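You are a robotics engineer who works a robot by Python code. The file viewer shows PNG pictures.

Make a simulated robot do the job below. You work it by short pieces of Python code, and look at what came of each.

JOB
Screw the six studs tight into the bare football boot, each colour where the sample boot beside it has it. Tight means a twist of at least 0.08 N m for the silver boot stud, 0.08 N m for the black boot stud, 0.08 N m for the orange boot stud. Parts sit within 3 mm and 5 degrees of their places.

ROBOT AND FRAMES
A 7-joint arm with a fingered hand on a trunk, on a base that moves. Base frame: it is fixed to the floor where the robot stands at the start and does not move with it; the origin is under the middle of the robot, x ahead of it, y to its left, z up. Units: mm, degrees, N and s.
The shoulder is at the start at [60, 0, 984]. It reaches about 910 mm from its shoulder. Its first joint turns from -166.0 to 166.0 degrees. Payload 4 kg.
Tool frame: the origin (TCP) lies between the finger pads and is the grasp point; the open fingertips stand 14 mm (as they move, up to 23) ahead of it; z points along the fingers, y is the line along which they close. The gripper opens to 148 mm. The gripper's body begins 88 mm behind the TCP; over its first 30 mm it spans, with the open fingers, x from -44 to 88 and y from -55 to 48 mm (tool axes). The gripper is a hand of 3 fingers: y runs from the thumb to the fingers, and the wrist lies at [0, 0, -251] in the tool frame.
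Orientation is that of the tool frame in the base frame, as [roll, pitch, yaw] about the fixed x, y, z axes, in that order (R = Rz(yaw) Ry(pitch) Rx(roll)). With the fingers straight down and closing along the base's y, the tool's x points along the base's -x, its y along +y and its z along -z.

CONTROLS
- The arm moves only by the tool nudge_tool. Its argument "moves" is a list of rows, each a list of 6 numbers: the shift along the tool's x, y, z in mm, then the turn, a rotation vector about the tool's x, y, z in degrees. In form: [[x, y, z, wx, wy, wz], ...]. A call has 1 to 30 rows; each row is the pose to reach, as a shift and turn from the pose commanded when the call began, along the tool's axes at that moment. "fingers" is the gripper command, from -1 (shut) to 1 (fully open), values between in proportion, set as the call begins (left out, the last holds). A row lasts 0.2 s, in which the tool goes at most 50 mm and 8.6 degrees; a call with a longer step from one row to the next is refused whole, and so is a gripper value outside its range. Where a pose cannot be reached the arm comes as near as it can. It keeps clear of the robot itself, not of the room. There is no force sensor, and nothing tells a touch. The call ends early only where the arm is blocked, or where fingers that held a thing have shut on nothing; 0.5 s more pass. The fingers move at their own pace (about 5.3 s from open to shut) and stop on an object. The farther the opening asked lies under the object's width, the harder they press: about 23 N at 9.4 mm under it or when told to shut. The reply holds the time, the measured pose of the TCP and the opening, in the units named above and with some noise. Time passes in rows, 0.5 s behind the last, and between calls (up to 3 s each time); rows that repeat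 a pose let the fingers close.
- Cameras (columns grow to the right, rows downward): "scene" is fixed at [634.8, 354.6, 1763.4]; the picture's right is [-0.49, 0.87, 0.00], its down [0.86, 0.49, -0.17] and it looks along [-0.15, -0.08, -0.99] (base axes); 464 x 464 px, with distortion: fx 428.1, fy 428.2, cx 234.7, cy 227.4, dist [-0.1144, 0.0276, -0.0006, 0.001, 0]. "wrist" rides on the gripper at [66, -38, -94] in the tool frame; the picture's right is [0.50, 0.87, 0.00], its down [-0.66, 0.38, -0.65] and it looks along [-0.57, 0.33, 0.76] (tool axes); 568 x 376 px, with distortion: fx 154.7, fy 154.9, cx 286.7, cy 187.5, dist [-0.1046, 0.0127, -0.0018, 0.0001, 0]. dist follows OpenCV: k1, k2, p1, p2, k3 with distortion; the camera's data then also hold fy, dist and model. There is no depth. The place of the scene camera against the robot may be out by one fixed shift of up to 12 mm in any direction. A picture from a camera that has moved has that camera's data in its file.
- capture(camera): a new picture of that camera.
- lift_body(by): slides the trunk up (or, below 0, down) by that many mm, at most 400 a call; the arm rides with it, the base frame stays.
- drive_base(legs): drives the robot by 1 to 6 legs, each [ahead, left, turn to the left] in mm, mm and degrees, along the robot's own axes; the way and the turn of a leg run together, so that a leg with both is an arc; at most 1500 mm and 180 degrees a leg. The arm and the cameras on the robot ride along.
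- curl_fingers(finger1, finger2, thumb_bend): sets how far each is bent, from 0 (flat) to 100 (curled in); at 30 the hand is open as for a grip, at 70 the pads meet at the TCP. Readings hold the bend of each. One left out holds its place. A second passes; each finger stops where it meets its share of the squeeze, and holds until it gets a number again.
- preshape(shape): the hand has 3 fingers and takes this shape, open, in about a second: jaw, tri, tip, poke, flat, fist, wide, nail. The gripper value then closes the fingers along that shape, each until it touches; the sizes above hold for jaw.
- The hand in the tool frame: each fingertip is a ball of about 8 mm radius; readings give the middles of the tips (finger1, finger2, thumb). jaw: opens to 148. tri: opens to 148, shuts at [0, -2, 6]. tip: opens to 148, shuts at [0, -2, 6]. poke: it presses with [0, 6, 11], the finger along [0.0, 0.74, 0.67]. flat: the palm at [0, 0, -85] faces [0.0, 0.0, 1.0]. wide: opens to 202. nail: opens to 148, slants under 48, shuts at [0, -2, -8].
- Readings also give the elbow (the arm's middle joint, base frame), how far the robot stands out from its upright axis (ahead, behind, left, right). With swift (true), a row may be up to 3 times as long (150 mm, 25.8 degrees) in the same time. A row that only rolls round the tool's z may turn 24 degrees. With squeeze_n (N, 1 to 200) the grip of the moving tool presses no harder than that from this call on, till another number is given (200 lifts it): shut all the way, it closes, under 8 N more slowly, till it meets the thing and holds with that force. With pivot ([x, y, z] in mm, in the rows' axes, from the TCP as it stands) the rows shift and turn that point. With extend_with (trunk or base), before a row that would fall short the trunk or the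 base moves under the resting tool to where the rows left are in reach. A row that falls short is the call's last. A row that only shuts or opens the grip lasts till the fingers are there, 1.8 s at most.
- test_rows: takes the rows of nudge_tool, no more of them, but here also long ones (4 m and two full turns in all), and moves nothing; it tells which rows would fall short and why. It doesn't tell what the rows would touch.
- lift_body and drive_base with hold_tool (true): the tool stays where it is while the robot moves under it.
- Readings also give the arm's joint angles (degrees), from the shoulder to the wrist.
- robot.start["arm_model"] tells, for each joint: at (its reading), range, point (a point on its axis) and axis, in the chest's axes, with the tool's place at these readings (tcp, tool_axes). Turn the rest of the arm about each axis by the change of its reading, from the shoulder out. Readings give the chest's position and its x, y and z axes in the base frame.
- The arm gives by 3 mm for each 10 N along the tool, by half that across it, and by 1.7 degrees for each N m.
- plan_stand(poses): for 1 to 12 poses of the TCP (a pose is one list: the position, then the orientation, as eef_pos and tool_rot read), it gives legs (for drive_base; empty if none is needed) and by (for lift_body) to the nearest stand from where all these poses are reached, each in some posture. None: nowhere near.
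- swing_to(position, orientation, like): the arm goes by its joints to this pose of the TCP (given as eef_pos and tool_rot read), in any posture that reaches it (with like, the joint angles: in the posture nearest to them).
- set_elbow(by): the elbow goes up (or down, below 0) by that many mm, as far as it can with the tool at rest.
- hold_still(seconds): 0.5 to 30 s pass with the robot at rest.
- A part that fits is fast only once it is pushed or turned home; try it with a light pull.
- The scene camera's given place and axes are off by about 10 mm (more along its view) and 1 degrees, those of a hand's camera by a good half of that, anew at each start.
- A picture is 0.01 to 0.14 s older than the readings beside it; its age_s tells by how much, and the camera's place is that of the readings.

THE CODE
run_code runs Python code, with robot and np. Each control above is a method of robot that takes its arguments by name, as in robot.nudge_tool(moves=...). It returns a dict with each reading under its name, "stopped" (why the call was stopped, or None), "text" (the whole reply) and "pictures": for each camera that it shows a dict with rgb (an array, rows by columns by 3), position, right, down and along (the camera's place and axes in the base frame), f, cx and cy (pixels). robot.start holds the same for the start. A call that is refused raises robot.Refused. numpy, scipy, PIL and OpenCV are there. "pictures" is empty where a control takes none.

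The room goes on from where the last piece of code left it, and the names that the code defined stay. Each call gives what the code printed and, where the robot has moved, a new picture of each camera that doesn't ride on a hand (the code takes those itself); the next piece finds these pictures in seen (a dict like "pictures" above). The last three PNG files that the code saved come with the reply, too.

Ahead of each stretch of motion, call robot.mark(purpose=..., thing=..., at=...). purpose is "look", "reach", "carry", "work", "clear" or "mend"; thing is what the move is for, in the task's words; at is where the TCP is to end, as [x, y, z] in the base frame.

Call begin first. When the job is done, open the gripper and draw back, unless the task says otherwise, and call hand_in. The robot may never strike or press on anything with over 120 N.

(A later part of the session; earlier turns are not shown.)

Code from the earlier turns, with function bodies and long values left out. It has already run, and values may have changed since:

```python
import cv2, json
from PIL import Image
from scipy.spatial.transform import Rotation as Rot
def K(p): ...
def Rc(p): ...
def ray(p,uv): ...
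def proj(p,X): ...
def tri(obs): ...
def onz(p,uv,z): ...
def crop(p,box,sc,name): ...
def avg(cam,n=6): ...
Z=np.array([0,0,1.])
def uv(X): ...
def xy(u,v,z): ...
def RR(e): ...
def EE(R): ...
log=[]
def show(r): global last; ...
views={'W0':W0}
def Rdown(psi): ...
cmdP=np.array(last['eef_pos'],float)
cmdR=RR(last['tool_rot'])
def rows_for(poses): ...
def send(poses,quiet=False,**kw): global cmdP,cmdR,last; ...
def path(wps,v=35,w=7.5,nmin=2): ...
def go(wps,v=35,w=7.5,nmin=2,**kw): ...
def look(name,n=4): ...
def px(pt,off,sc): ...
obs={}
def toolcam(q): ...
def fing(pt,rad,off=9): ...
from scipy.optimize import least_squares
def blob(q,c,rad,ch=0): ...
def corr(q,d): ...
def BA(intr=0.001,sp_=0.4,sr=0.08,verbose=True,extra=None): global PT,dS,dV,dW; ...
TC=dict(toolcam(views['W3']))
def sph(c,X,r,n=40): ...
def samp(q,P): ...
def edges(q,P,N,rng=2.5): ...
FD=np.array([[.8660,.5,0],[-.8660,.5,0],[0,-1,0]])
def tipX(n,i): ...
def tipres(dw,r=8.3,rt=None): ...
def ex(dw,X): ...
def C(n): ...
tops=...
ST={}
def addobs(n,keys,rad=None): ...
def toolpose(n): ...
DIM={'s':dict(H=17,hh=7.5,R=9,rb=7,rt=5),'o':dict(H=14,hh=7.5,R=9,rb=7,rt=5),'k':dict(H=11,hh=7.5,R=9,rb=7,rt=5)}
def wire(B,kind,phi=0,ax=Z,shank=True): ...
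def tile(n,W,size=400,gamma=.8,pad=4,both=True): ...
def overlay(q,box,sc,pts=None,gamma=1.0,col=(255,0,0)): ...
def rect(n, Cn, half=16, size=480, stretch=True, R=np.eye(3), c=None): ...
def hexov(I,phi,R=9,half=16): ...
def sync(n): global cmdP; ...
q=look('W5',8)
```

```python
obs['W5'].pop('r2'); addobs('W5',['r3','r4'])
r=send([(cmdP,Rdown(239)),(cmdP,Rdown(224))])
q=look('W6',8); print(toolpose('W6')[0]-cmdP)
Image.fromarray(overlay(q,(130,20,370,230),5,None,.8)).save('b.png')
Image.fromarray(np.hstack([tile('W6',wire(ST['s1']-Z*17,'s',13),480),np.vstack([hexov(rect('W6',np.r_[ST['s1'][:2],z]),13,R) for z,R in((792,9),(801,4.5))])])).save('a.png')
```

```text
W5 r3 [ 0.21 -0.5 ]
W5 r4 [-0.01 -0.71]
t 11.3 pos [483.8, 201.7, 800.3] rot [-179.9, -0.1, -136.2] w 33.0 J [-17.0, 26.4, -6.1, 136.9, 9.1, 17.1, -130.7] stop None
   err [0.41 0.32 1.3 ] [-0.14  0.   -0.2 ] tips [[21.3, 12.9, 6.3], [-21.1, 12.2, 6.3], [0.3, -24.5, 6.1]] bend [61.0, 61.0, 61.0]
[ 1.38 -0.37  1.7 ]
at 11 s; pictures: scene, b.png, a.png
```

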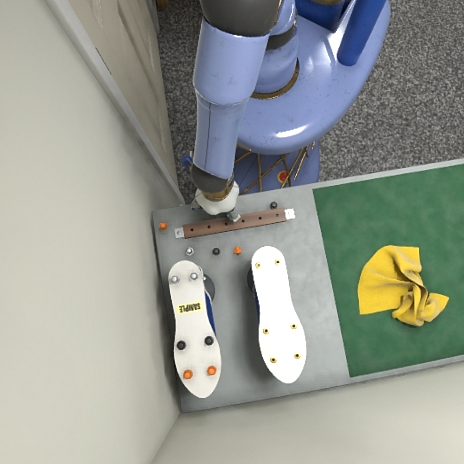

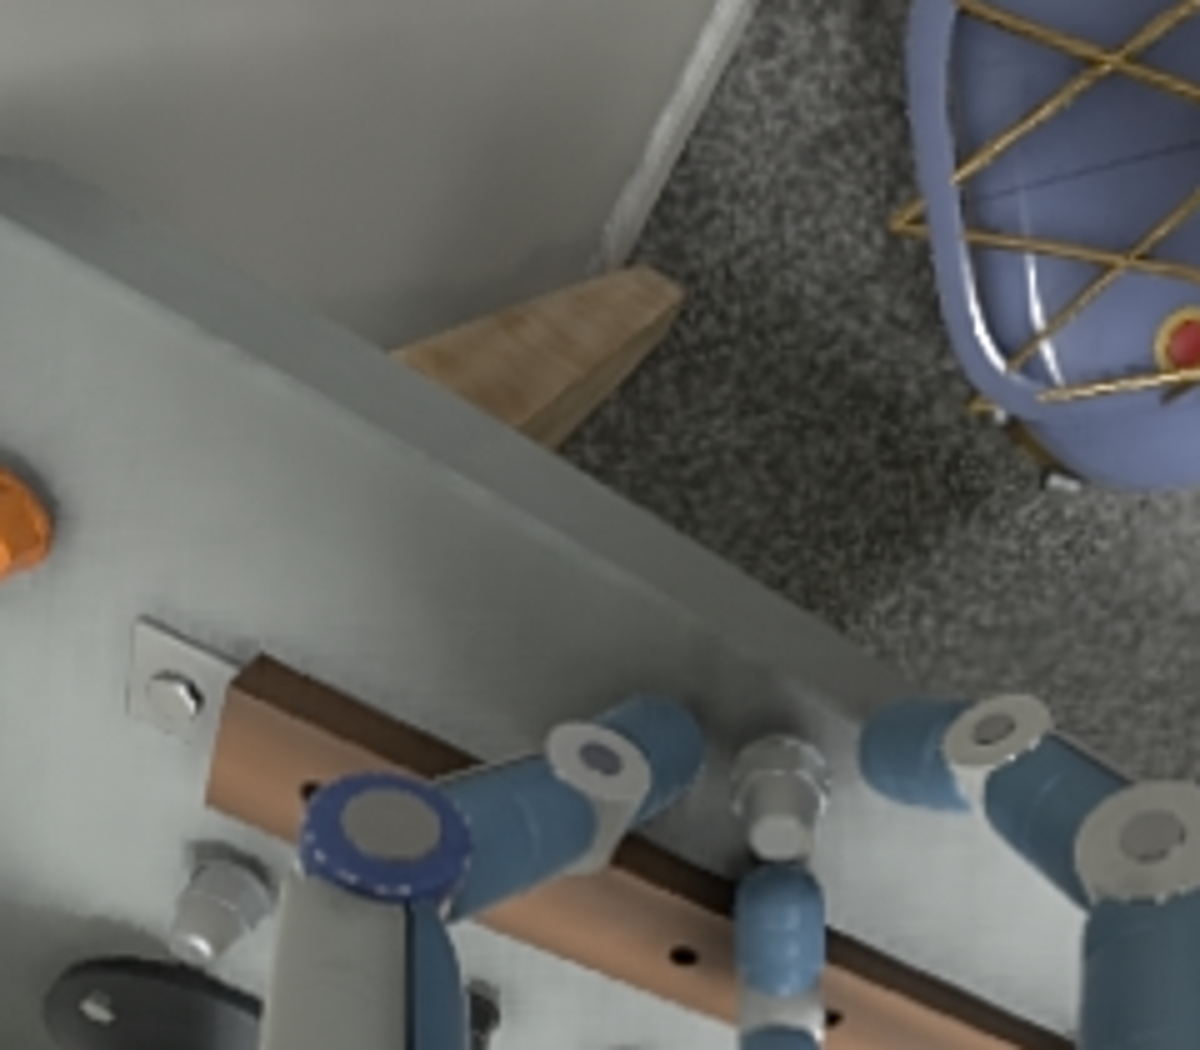

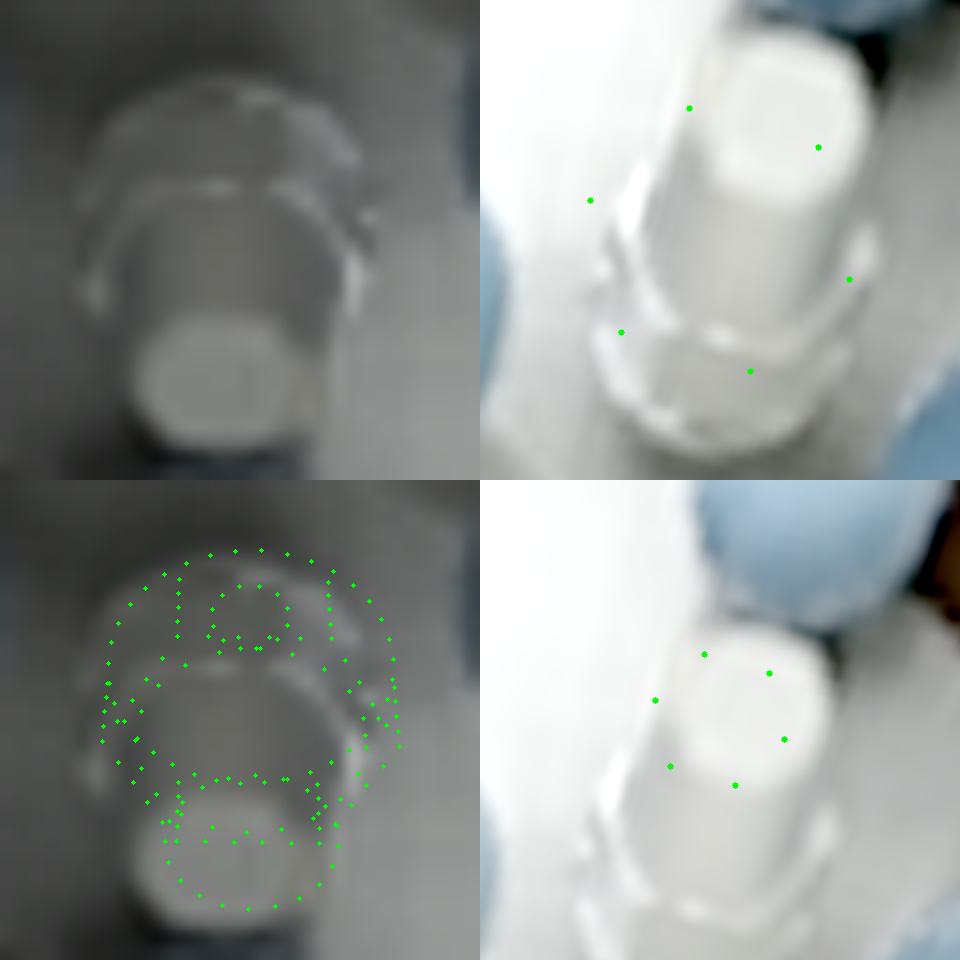

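```python
CT=corr(TC,dW)
print('elbow',uv(last['elbow']))
r=send([(cmdP,cmdR)],fingers=-1,squeeze_n=7); print(r['text'])
q=look('G1',8)
def twire(kind,zf,off=(0,0),phi=30,ax=-Z,shank=True): return wire(np.array([off[0],off[1],zf],float),kind,phi,np.array(ax,float),shank)
def ttile(n,W=None,gamma=.6,box=(262,152,310,200),sc=10):
    return np.vstack([overlay(views[n],box,sc,pp,gamma,(0,255,0)) for pp in (None,None if W is None else proj(CT,W))])
DIM['s'].update(hh=8,R=8.8);DIM['o'].update(hh=8,R=8.8);DIM['k'].update(hh=8,R=8.8)
Image.fromarray(np.hstack([ttile(n,twire('s',15)) for n in('W5','W6','G1')])).save('a.png')
```

```text
elbow [ 394.38  -79.59 1350.4 ]
t 12.6 pos [484.1, 201.7, 800.2] rot [-179.9, -0.1, -136.2] w 14.4 J [-17.0, 26.4, -6.1, 136.9, 9.1, 17.1, -130.8] stop None
   err [0.71 0.32 1.2 ] [-0.14  0.   -0.2 ] tips [[13.5, 7.1, 5.8], [-12.5, 7.2, 6.2], [0.2, -13.9, 5.0]] bend [66.0, 67.0, 66.0]
time_s: 12.6
eef_pos: [484.1, 201.7, 800.2]
tool_rot: [-179.9, -0.1, -136.2]
grip_width: 14.4
shape: jaw
bend: [66.0, 67.0, 66.0]
fingertips: [[13.5, 7.1, 5.8], [-12.5, 7.2, 6.2], [0.2, -13.9, 5.0]]
joint angles: [-17.0, 26.4, -6.1, 136.9, 9.1, 17.1, -130.8]
elbow: [355.6, 188.2, 1350.4]
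joints allow a turn about the tool's z of: [360.0, -110.0]
trunk travel left (down, up): [-499.0, 91.0]
robot x, y, heading: [116.3, 139.8, 0.5]
stands out: [416.0, 348.0, 338.0, 296.0]
chest position: [119.7, 138.0, 1063.2]
chest axes: [[1.0, 0.0046, -0.0001], [-0.0046, 1.0, -0.0001], [0.0001, 0.0001, 1.0]]
at 13 s; pictures: scene, a.png
```

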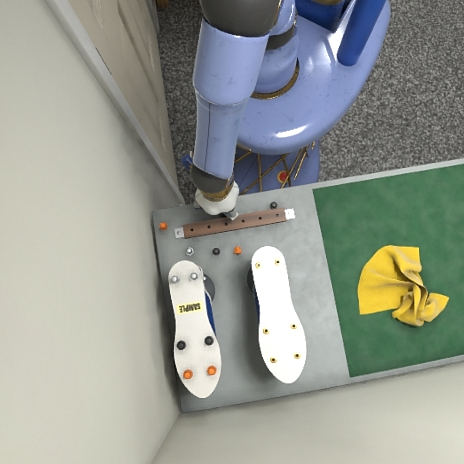

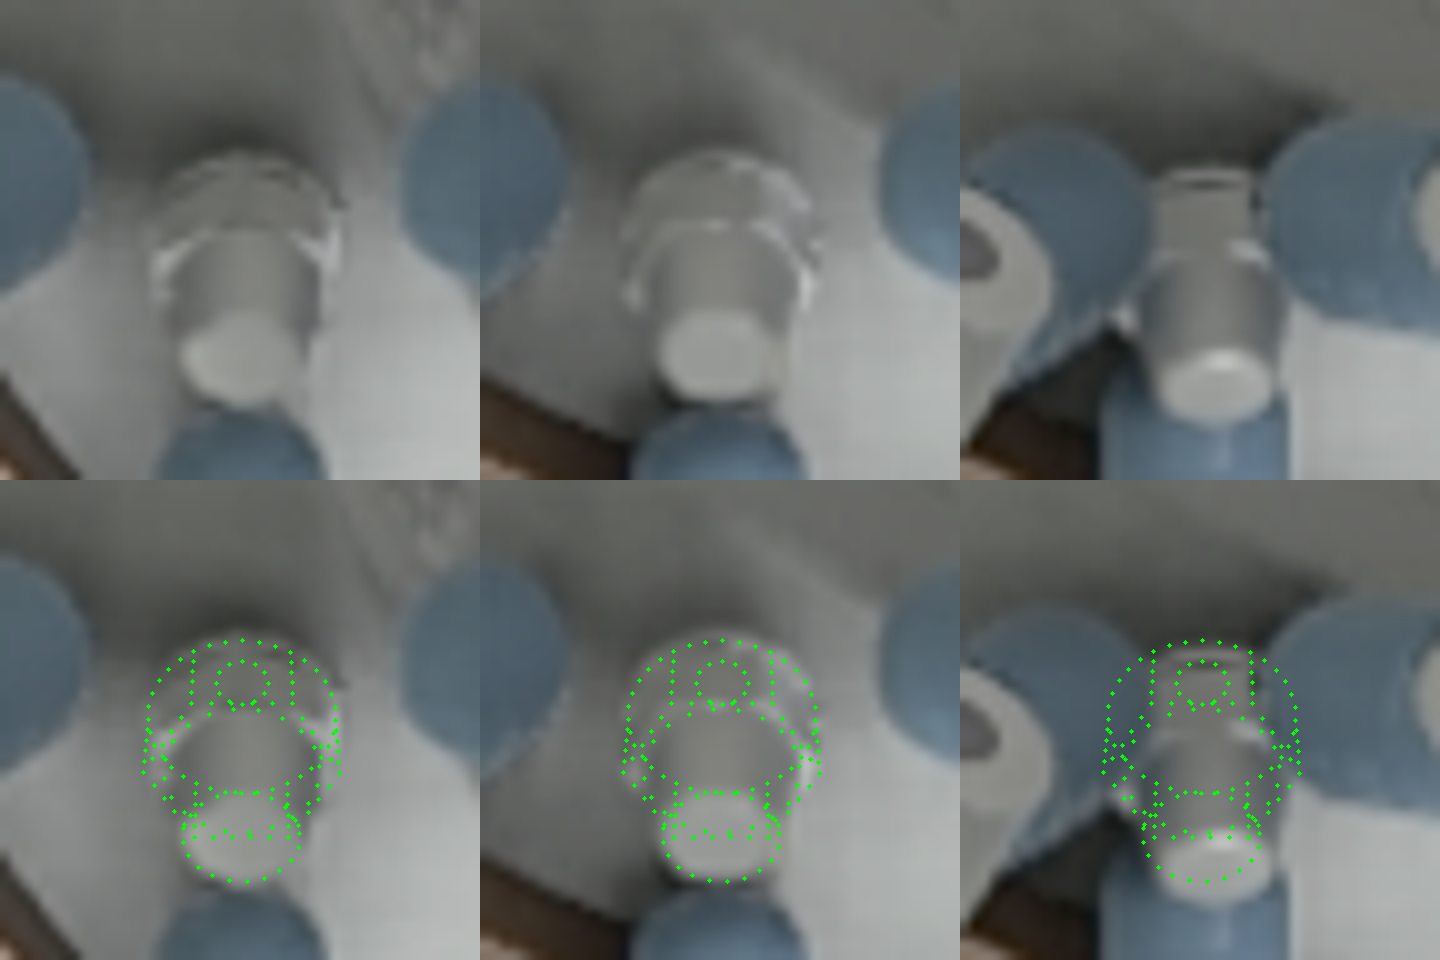

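```python
cmdP=cmdP+[.5,0,.9]
robot.mark(purpose='carry',thing='silver boot stud',at=(PT['h1']+[0,0,19]).tolist())
a=uv(cmdP); h=uv(PT['h1'])
r=go([(xy(a[0],a[1],825),Rdown(226)),(xy(545,-130,935),Rdown(250)),(xy(620,-102,972),Rdown(270)),(xy(h[0],h[1],960),Rdown(282))],v=35,w=7)
q=look('G2',8); print(toolpose('G2')[0]-cmdP)
Image.fromarray(np.hstack([ttile(n,twire('s',15)) for n in('W6','G1','G2')])).save('a.png')
Image.fromarray(overlay(q,(130,60,430,300),5,None,.8)).save('b.png')
```

```text
t 15.3 pos [574.0, 351.1, 960.6] rot [179.8, 0.2, -78.3] w 15.0 J [-26.3, 22.0, 1.9, 102.1, -0.5, 56.1, -163.1] stop None
   err [ 0.58 -0.44  0.6 ] [ 0.15  0.24 -0.3 ] tips [[13.5, 7.1, 5.8], [-12.5, 7.2, 6.2], [0.2, -13.9, 5.0]] bend [66.0, 67.0, 66.0]
[ 0.49 -1.43  0.68]
at 15 s; pictures: scene, a.png, b.png
```

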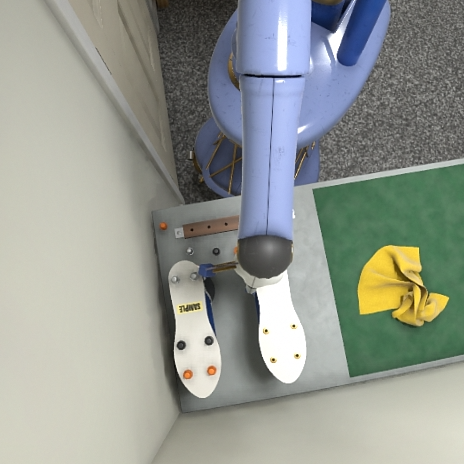

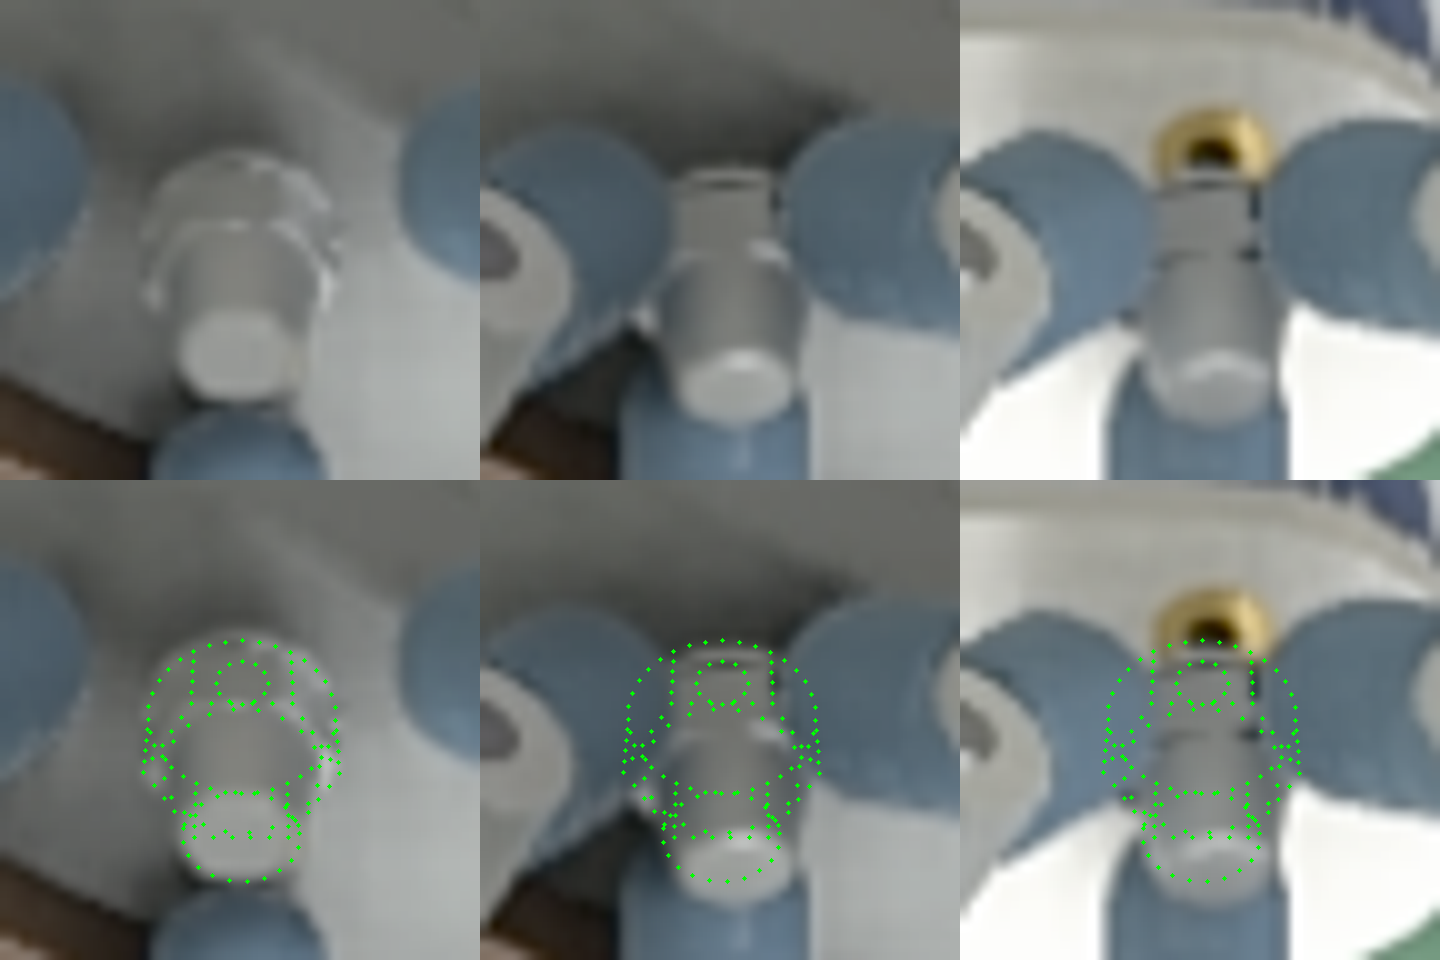

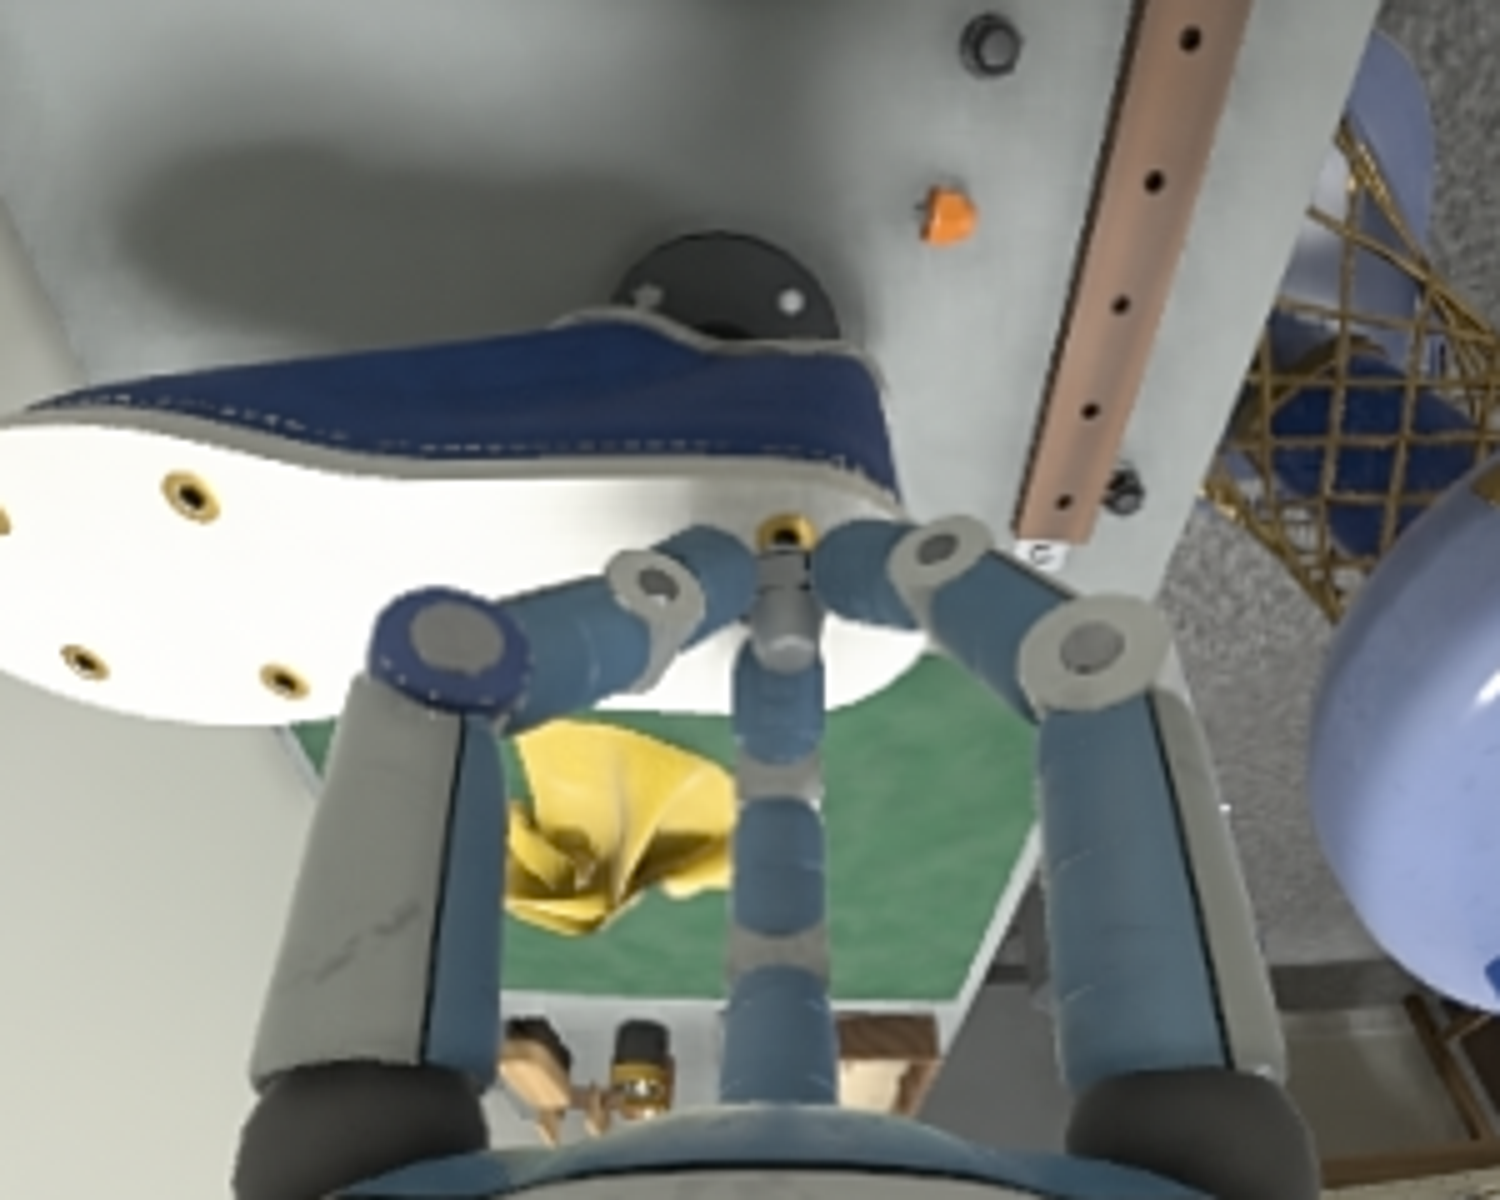

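```python
def setpose(n,P,R):
    q=views[n]; q.setdefault('raw',{k:q[k] for k in('position','right','down','along')})
    q['position']=P+R@TC['position']; q['right'],q['down'],q['along']=(R@Rc(TC)).T
def fuse(n,cP,cR):
    q=views[n]; raw=q.get('raw',q); R1=Rc(raw)@Rc(TC).T; P1=raw['position']-R1@TC['position']
    P2=np.array(q['read']['eef_pos']);R2=RR(q['read']['tool_rot']); q['cmd']=(cP.copy(),cR.copy())
    setpose(n,.25*P1+.35*P2+.4*cP,Rot.from_matrix([R1,R2,cR]).mean().as_matrix()); dV.pop(n,None)
o2=np.array([.5,0,.9]); o1=o2+[-.79,.45,-1.7]
sg=np.r_[ST['s1'][:2],799]
for n,P,psi in[('W2',xy(610,-90,1020)+o1,186),('W3',xy(510,-148,890)+o1,250),('W4',np.array([484.28,200.63,832.48])+o1,250),('W5',sg+o2,254),('W6',sg+o2,224),('G2',cmdP,282)]: fuse(n,P,Rdown(psi))
def look(name,n=6):
    q=avg('wrist',n); q.pop('all'); q['read']=log[-1]; views[name]=q; fuse(name,cmdP,cmdR); return q
addobs('G2',['r2','r3','r4','r5','r6','m1','m2','t2']); addobs('W6',['r3'])
obs['G2']['h1']=px((1213-960,155),(262,152),10); print(obs['G2']['h1']-proj(C('G2'),PT['h1']))
obs['W5']['s1']=px((240,356),(262,152),10);obs['W6']['s1']=px((239,356),(262,152),10);obs['W4']['s1']=tops['W4']['s1'];obs['W3']['s1']=tops['W3']['s1']
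BA(extra=ex,sp_=.5); CT=corr(TC,dW); print(CT['position'])
for n in('W2','W3','W4','W5','W6','G2'): print(n,toolpose(n)[0]-views[n]['cmd'][0])
def fittips(n,r0):
    out=[]
    for i,rg,rad in((0,(130,270),8.7),(2,(260,400),8.26)):
        x=np.array([r0,6.05])
        for it in range(2):
            X=FD[i]*x[0]+Z*x[1]; P=proj(CT,sph(CT,X,rad,36)); c=proj(CT,X)[0]; idx=np.arange(rg[0]//10,rg[1]//10+1)%36
            N=P-c;N/=np.linalg.norm(N,axis=1)[:,None]; E,g=edges(views[n],P[idx],N[idx],2.5); E=E[g>5]
            D=np.array([ray(CT,e)[1] for e in E])
            s=least_squares(lambda x:np.linalg.norm(np.cross(D,FD[i]*x[0]+Z*x[1]-CT['position']),axis=1)-rad,x,loss='soft_l1',f_scale=.15); x=s.x
        out.append(x)
    return np.array(out)
for n,r0 in(('W5',24.5),('W6',24.5),('G1',15),('G2',15)): print(n,fittips(n,r0).ravel())
```

```text
G2 r2 [0.39 0.42]
G2 r3 [0.35 0.45]
G2 r4 [0.34 0.36]
G2 r5 [0.1 0.1]
G2 r6 [ 0.23 -0.02]
G2 m1 [1.69 1.44]
G2 m2 [2.1  1.88]
G2 t2 [1.99 1.55]
W6 r3 [-0.07  0.12]
[[1.23 1.38]]
cost 65.89048450052589 dW [ -0.12  -1.31 -12.7    0.2    0.45  -0.32  -0.    -0.     0.  ] sd [0.26 0.28 0.36 0.08 0.09 0.07 0.   0.   0.  ] dS [ 2.62 13.42  4.08 -0.18 -1.4  -0.92]
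W0 13 rms 0.14 max 0.32 gbl [ 0.33  0.36  0.3  -0.1   0.11 -0.03]
W1 14 rms 0.11 max 0.36 gfl [-0.09 -0.25 -0.14  0.05 -0.    0.02]
W2 11 rms 0.15 max 0.49 gbl [ 0.08 -1.11 -0.67  0.1  -0.01 -0.  ]
W3 8 rms 0.09 max 0.26 s1 [-0.53 -0.25  0.46  0.01 -0.01 -0.04]
S0 14 rms 0.15 max 0.38 gfl [ 0.    0.01  0.   -0.   -0.01 -0.01]
W4 4 rms 0.02 max 0.04 r2 [-0.12  0.14  0.13 -0.01 -0.   -0.02]
W5 4 rms 0.09 max 0.18 s1 [ 0.2   0.17 -0.6   0.03  0.01  0.01]
G2 9 rms 0.07 max 0.13 m2 [-0.86 -0.23 -0.24 -0.02 -0.08  0.05]
W6 2 rms 0.08 max 0.12 r3 [ 0.31 -0.12 -0.21 -0.01  0.01 -0.01]
gbl [931.57  79.73 782.35] [1.42 1.83 2.52]
gfl [497.25  71.41 779.18] [0.74 0.84 1.5 ]
h1 [666.15 -90.2  928.4 ] [0.37 0.43 0.54]
h2 [665.31 -52.18 929.19] [0.49 0.47 0.81]
m1 [791.34 -95.72 928.64] [0.55 0.61 0.65]
m2 [790.88 -42.07 928.16] [0.55 0.62 0.62]
r1 [ 551.75 -222.34  789.94] [0.41 0.39 0.7 ]
r2 [ 550.98 -182.5   790.26] [0.33 0.38 0.61]
r3 [ 550.1  -142.56  790.31] [0.3  0.4  0.56]
r4 [ 549.4  -102.65  790.43] [0.3  0.41 0.55]
r5 [548.83 -62.76 790.51] [0.33 0.43 0.63]
r6 [548.21 -22.91 790.6 ] [0.35 0.46 0.64]
s1 [ 501.49 -151.04  802.54] [0.29 0.5  0.74]
t1 [847.58 -90.89 928.16] [0.72 0.69 0.9 ]
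t2 [846.64 -45.   927.87] [0.64 0.72 0.66]
[  74.39  -43.15 -102.35]
W2 [-1.22 -2.36 -0.79]
W3 [-0.03 -0.37 -0.83]
W4 [-0.58  0.14 -0.7 ]
W5 [-0.31 -0.33  0.3 ]
W6 [-0.18 -0.08  0.44]
G2 [ 1.3  -0.04  0.44]
W5 [25.3   6.01 24.83  7.58]
W6 [24.99  5.76 24.88  7.52]
G1 [14.98  7.91 14.28  7.49]
G2 [14.88  7.18 13.58  6.35]
at 15 s; pictures: none, as the robot has not moved
```

```python
AW=np.array([-.866,.5,0]);RI=np.array([.5,.866,0])
def studax(a,r): v=-Z+np.tan(np.radians(a))*AW+np.tan(np.radians(r))*RI; return v/np.linalg.norm(v)
def upright(psi,ax):
    R=Rdown(psi); w=R@ax; k=np.cross(w,Z); s=np.linalg.norm(k)
    return R if s<1e-6 else Rot.from_rotvec(k/s*np.arctan2(s,w@Z)).as_matrix()@R
def locate(n,keys=None,quiet=False):
    dV.pop(n,None); c=C(n); q=views[n]; ob={}
    for k in keys or [k for k in PT if k[0] in 'rhmt' and k not in filled]:
        cc=(PT[k]-c['position'])@Rc(c)
        if cc[2]<20 or np.hypot(cc[0],cc[1])/cc[2]>1.9: continue
        p0=proj(c,PT[k])[0]
        if not(14<p0[0]<554 and 14<p0[1]<362): continue
        rr=(2.8 if k[0]=='r' else 6); th=np.arange(16)*np.pi/8; ring=np.c_[np.cos(th),np.sin(th),0*th]
        rp=np.linalg.norm(proj(c,PT[k]+rr*ring)-p0,axis=1).max()
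        col=samp(q,proj(c,PT[k]+(rr+3.5)*ring))
        if k[0]=='r' and not (col[:,0]>col[:,2]*1.2).all(): continue
        if k[0]!='r' and not (col.min()>150): continue
        with np.errstate(all='ignore'):
            try: b=blob(q,p0,rp+1.2,0 if k[0]=='r' else 2)
            except Exception: continue
        if np.linalg.norm(b-p0)<4.5: ob[k]=b
    if not ob: print(n,'no marks'); return
    ks=list(ob)
    def f(d): return np.r_[(proj(corr(corr(q,d),dW),np.array([PT[k] for k in ks]))-np.array([ob[k] for k in ks])).ravel()/.15,d[:3]/1.5,d[3:]/.08]
    s=least_squares(f,np.zeros(6),loss='soft_l1',f_scale=2); dV[n]=s.x; q['ob']=ob
    P,R=toolpose(n); e=P-q['cmd'][0]
    if not quiet: print(n,'marks',ks,'max res %.2f'%(abs(s.fun[:-6]).max()*.15),'true-cmd',e,'uv',uv(P))
    return e
filled=set()
locate('G2'); sync('G2')
ax1=studax(8,3.2); tip1=-1.1*AW+20.7*Z
R=upright(282,ax1); H=PT['h1']
r=go([(H+Z*4-R@tip1,R),(H-Z*1.5-R@tip1,R)],v=3.5,w=5)
q=look('I1'); filled.add('h1'); locate('I1')
Image.fromarray(np.hstack([ttile(n,twire('s',15)) for n in('G2','I1')])).save('a.png')
Image.fromarray(overlay(q,(130,60,430,300),4,None,.8)).save('b.png')
```

```text
G2 marks ['m1', 'm2', 'r1', 'r2', 'r3', 'r4', 'r5', 'r6', 't1', 't2'] max res 0.46 true-cmd [ 1.51 -0.11  0.45] uv [667.49 -92.2  960.45]
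sync [ 1.51 -0.11  0.45] [ 0.21  0.25 -0.26]
t 16.7 pos [574.2, 352.6, 947.0] rot [173.4, 5.4, -78.6] w 14.0 J [-21.2, 26.4, 4.0, 98.3, 5.7, 60.6, -169.7] stop None
   err [-0.48  1.04 -0.52] [ 0.11 -0.15 -0.3 ] tips [[13.5, 7.1, 5.8], [-12.5, 7.2, 6.2], [-0.2, -14.2, 5.0]] bend [66.0, 67.0, 66.0]
I1 marks ['m1', 'm2', 'r2', 'r3', 'r4', 'r5', 'r6', 't1', 't2'] max res 0.51 true-cmd [ 0.28  0.21 -0.38] uv [667.73 -91.95 947.14]
at 17 s; pictures: scene, a.png, b.png
```

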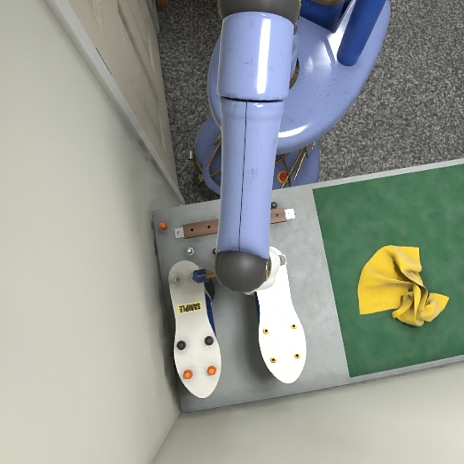

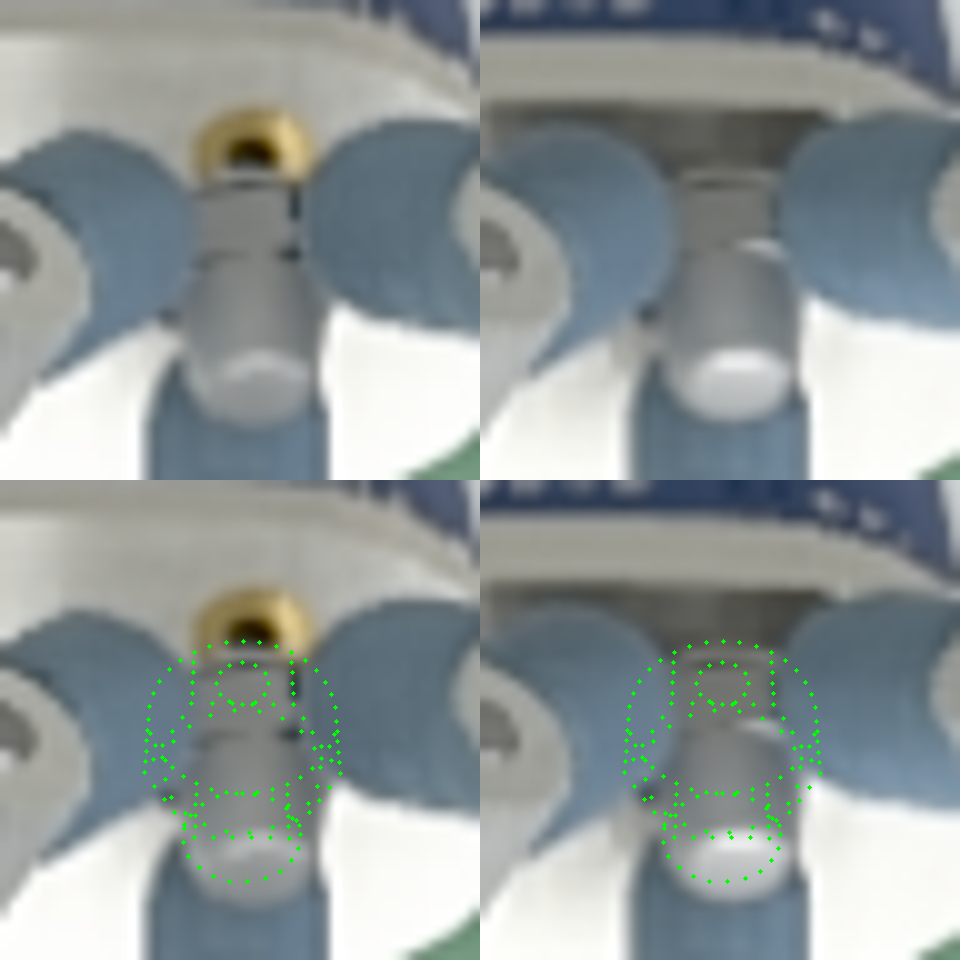

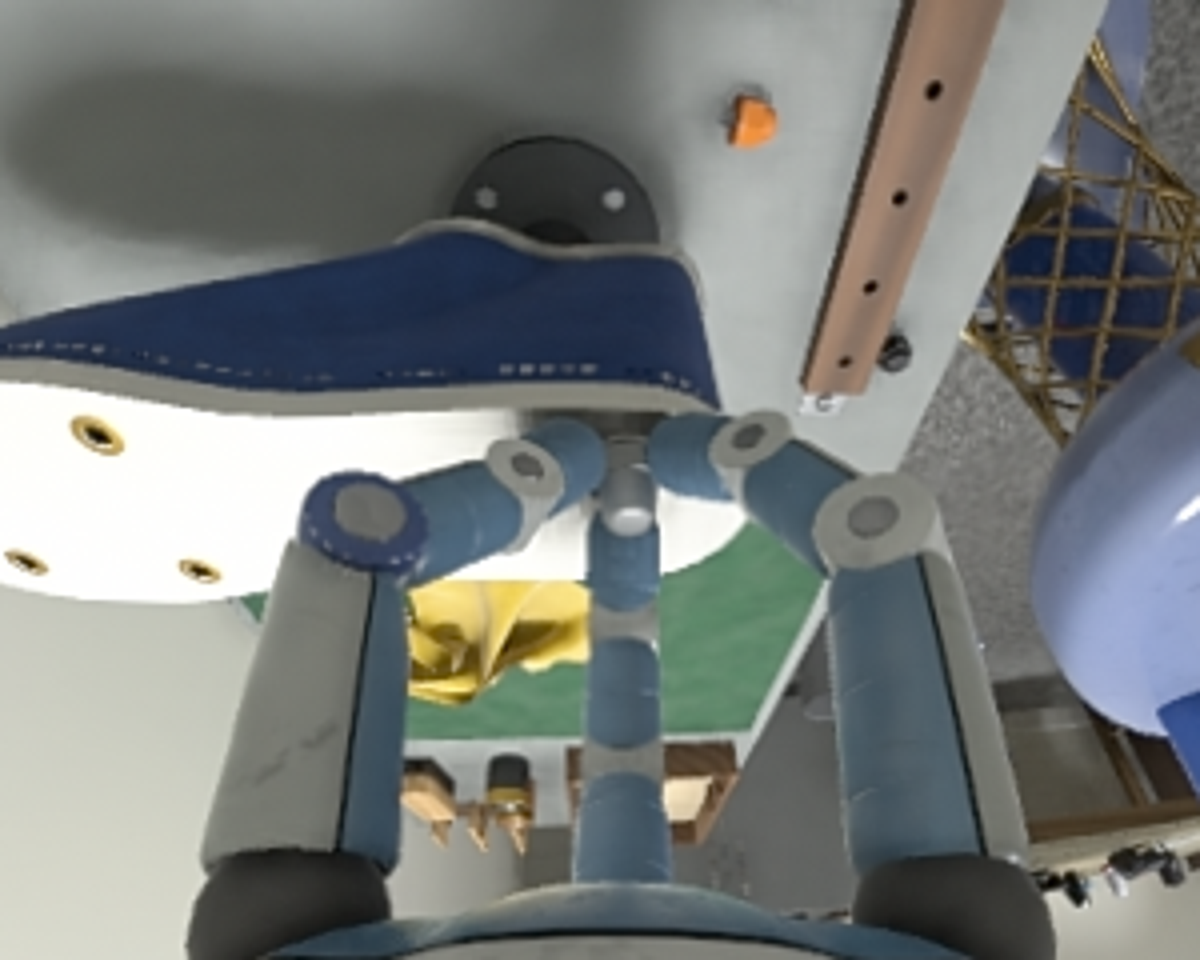

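```python
robot.mark(purpose='work',thing='silver boot stud',at=(cmdP-Z*2).tolist())
r=send([(cmdP-Z*1,cmdR),(cmdP-Z*2,cmdR)])
q=look('I2'); locate('I2')
Image.fromarray(np.hstack([ttile(n,twire('s',15)) for n in('G2','I1','I2')])).save('a.png')
```

```text
t 17.2 pos [574.2, 352.6, 946.8] rot [173.5, 5.4, -78.6] w 14.0 J [-21.2, 26.4, 4.0, 98.3, 5.7, 60.5, -169.7] stop None
   err [-0.48  1.04  1.28] [ 0.13 -0.25 -0.31] tips [[13.5, 7.1, 5.8], [-12.5, 7.2, 6.2], [-0.2, -14.2, 5.0]] bend [66.0, 67.0, 66.0]
I2 marks ['m1', 'm2', 'r2', 'r3', 'r4', 'r5', 'r6', 't1', 't2'] max res 0.53 true-cmd [0.35 0.19 1.35] uv [667.77 -92.01 946.87]
at 17 s; pictures: scene, a.png
```

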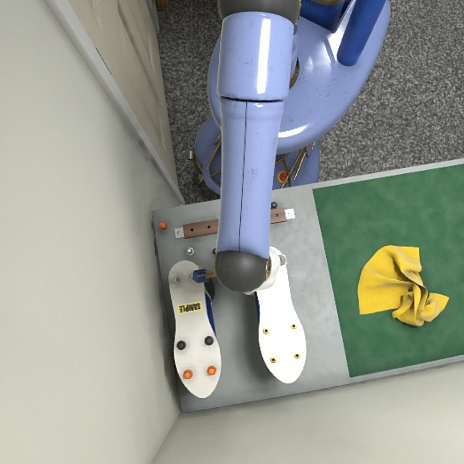

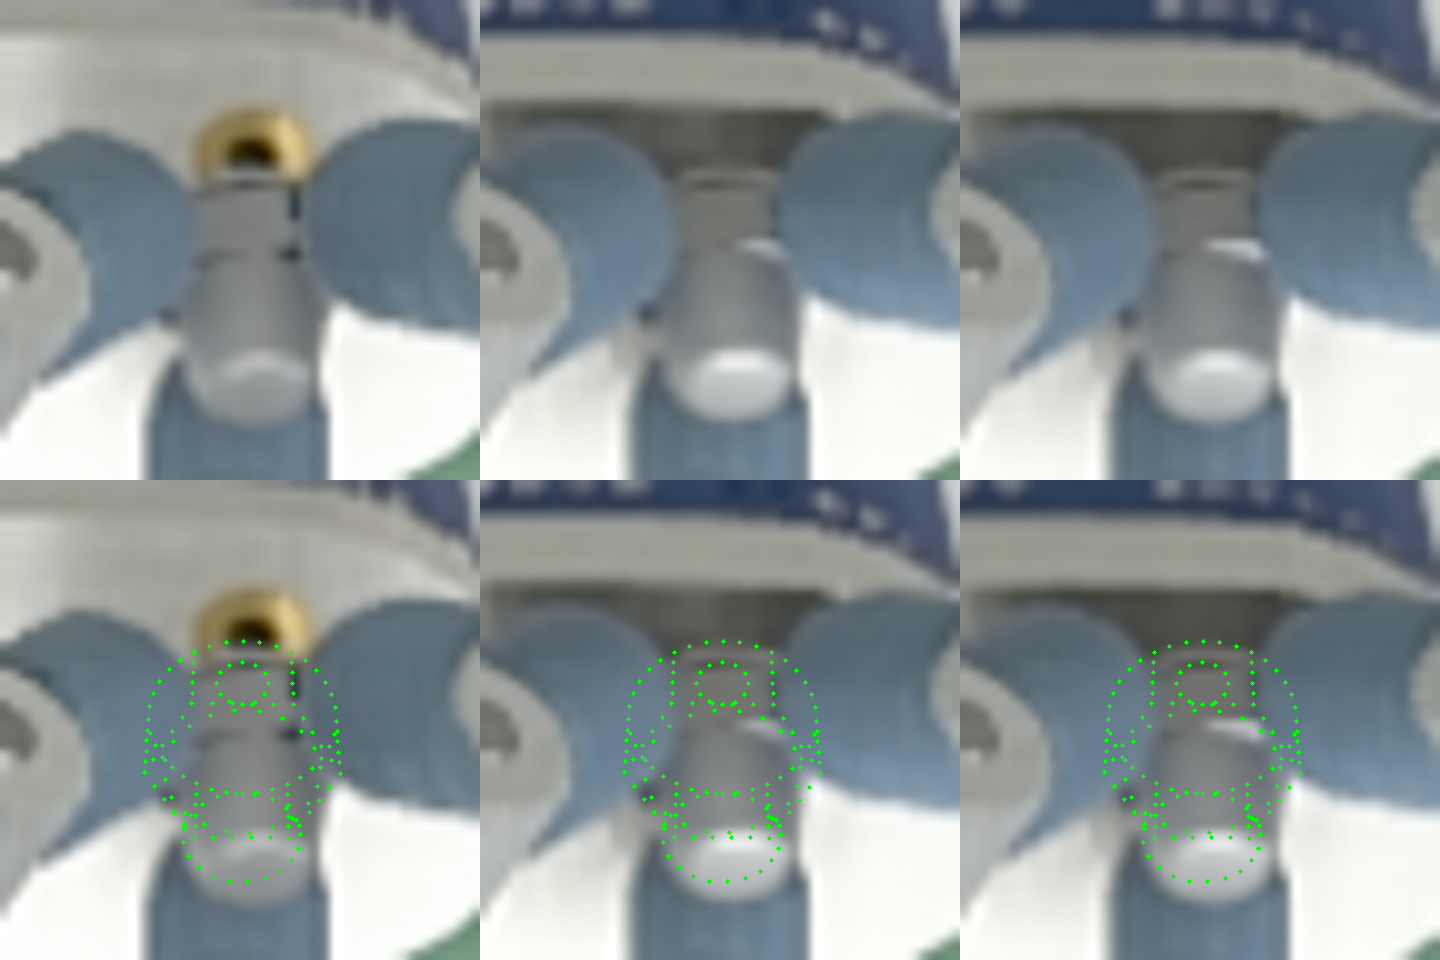

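```python
q=look('I2',14); locate('I2')
th=np.arange(24)*np.pi/12; RING=np.c_[np.cos(th),np.sin(th),0*th]
def ringtile(n,k,box=(262,152,310,200),sc=12,gamma=.6):
    P=proj(C(n),np.vstack([PT[k]+6*RING,PT[k]+2.6*RING[::2]]))
    return np.vstack([overlay(views[n],box,sc,pp,gamma,(0,255,0)) for pp in (None,P)])
Image.fromarray(np.hstack([ringtile(n,'h1') for n in('G2','I2')])).save('a.png')
print(q['flt'][162:174,284:290].mean(1))
Image.fromarray(np.hstack([overlay(views['G2'],(305,88,335,118),24,None,.8),overlay(views['G2'],(153,144,183,174),24,None,1.2)])).save('b.png')
```

```text
I2 marks ['m1', 'm2', 'r2', 'r3', 'r4', 'r5', 'r6', 't1', 't2'] max res 0.53 true-cmd [0.35 0.19 1.35] uv [667.77 -92.01 946.87]
[[84.61 84.39 76.19]
 [38.11 38.4  32.77]
 [36.01 36.45 32.33]
 [35.39 35.67 32.1 ]
 [35.32 35.49 31.9 ]
 [34.51 34.64 30.67]
 [39.36 39.49 35.43]
 [62.31 62.82 59.2 ]
 [43.25 44.08 41.14]
 [62.17 63.38 60.58]
 [62.88 64.43 61.52]
 [63.12 64.9  62.12]]
at 17 s; pictures: a.png, b.png
```

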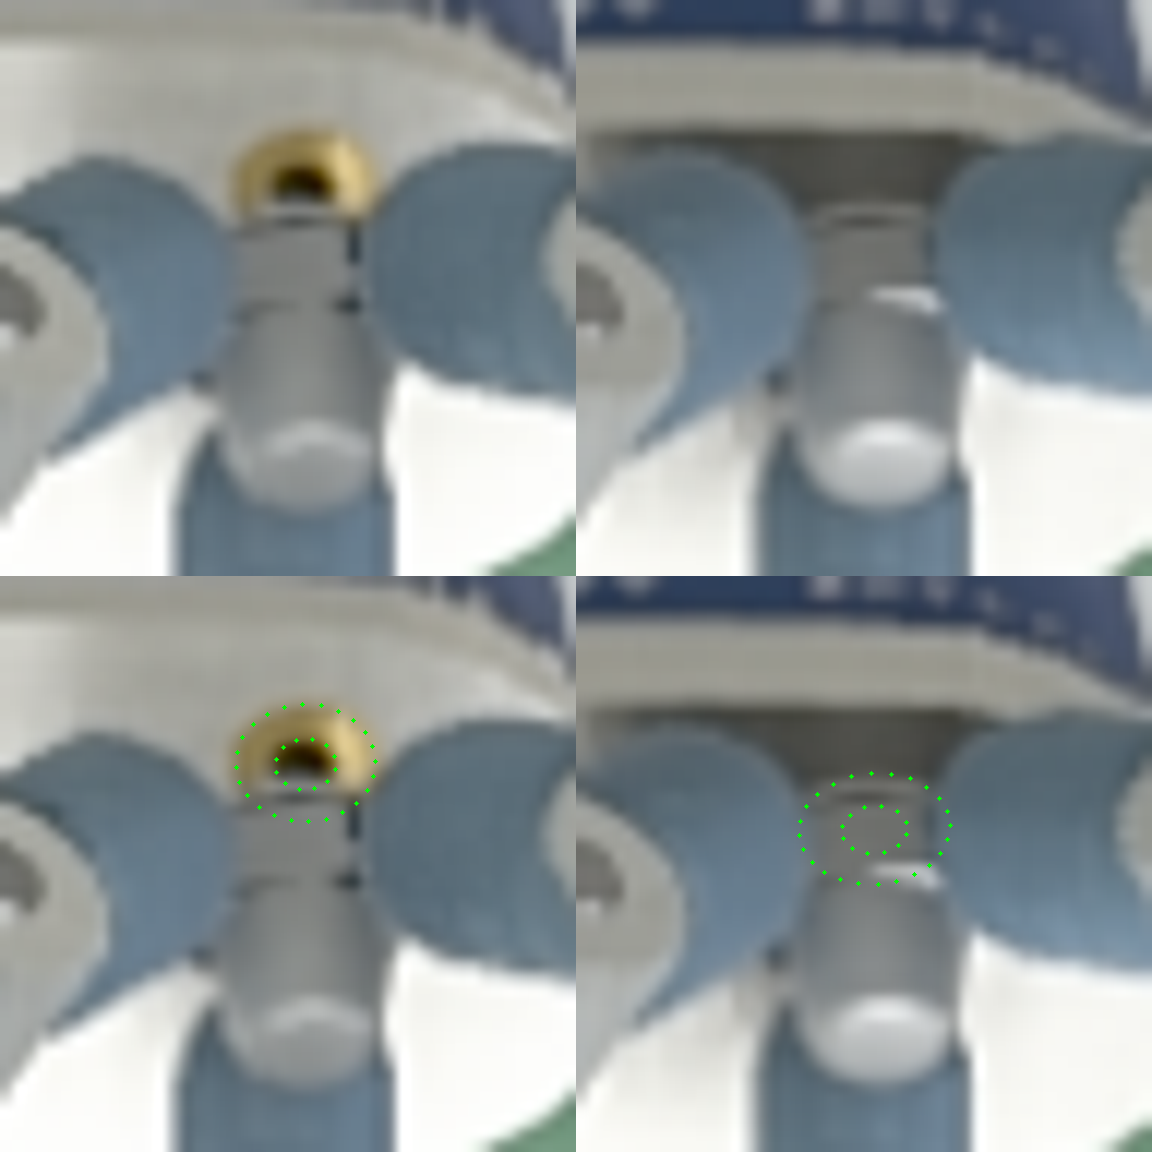

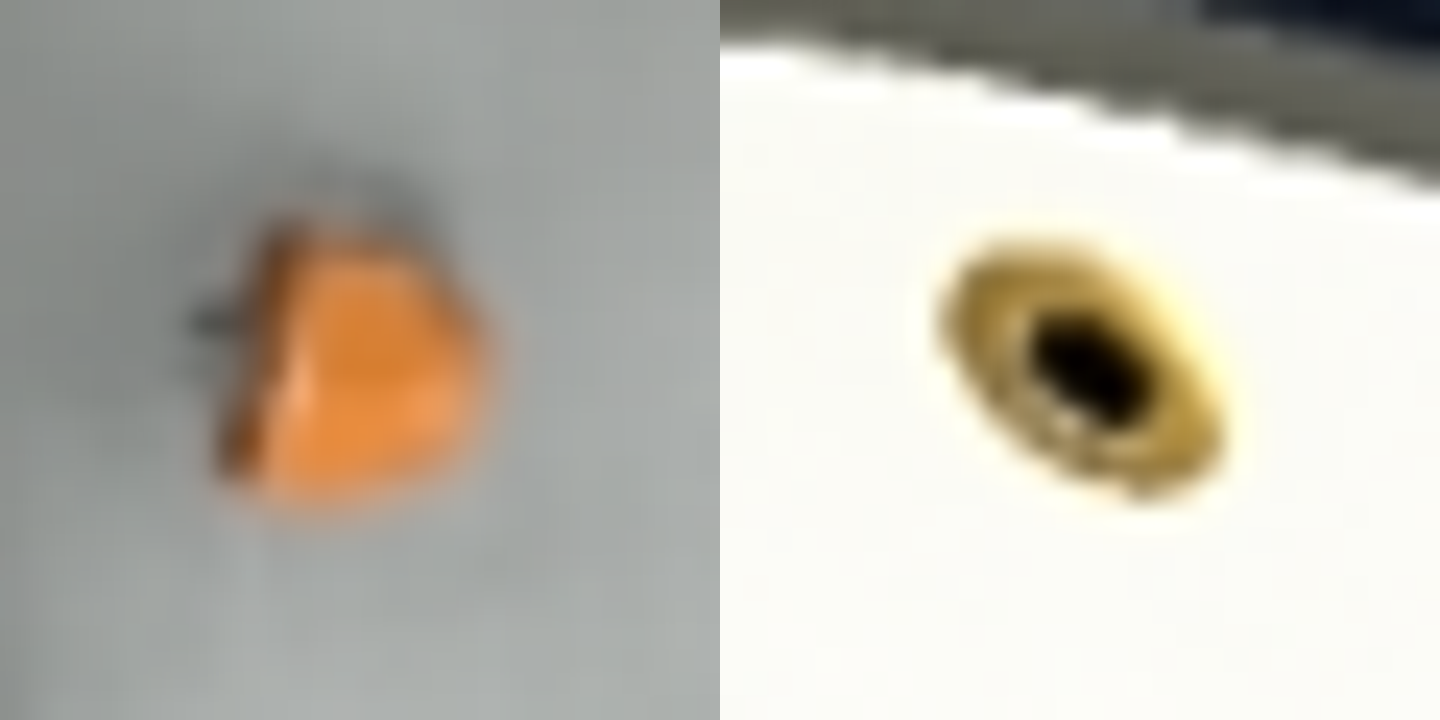

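```python
def Rz(a): return Rot.from_rotvec([0,0,a],degrees=True).as_matrix()
def about(H,ang,dz=0,step=8.3):
    n=int(np.ceil(abs(ang)/step)); return [(H+Rz(ang*i/n)@(cmdP-H)+Z*dz*i/n,Rz(ang*i/n)@cmdR) for i in range(1,n+1)]
r=send(about(PT['h1'],-120,-.3))
q=look('I3'); locate('I3')
Image.fromarray(np.hstack([ringtile(n,'h1') for n in('I2','I3')])).save('a.png')
Image.fromarray(overlay(q,(130,20,430,260),4,None,.8)).save('b.png')
```

```text
t 20.7 pos [571.4, 347.3, 946.2] rot [173.3, 5.4, 161.8] w 15.4 J [-44.7, 18.2, -20.1, 112.7, 10.6, 42.1, -53.2] stop None
   err [ 0.28 -3.33  0.98] [-0.09 -0.06  0.11] tips [[14.1, 7.9, 5.4], [-14.3, 5.3, 4.6], [0.3, -17.5, 6.8]] bend [66.0, 67.0, 66.0]
I3 marks ['m1', 'r1', 'r2', 'r3', 'r4', 'r5', 't1'] max res 0.13 true-cmd [-2.18 -2.62  1.27] uv [660.69 -91.05 946.49]
at 23 s; pictures: scene, a.png, b.png
```

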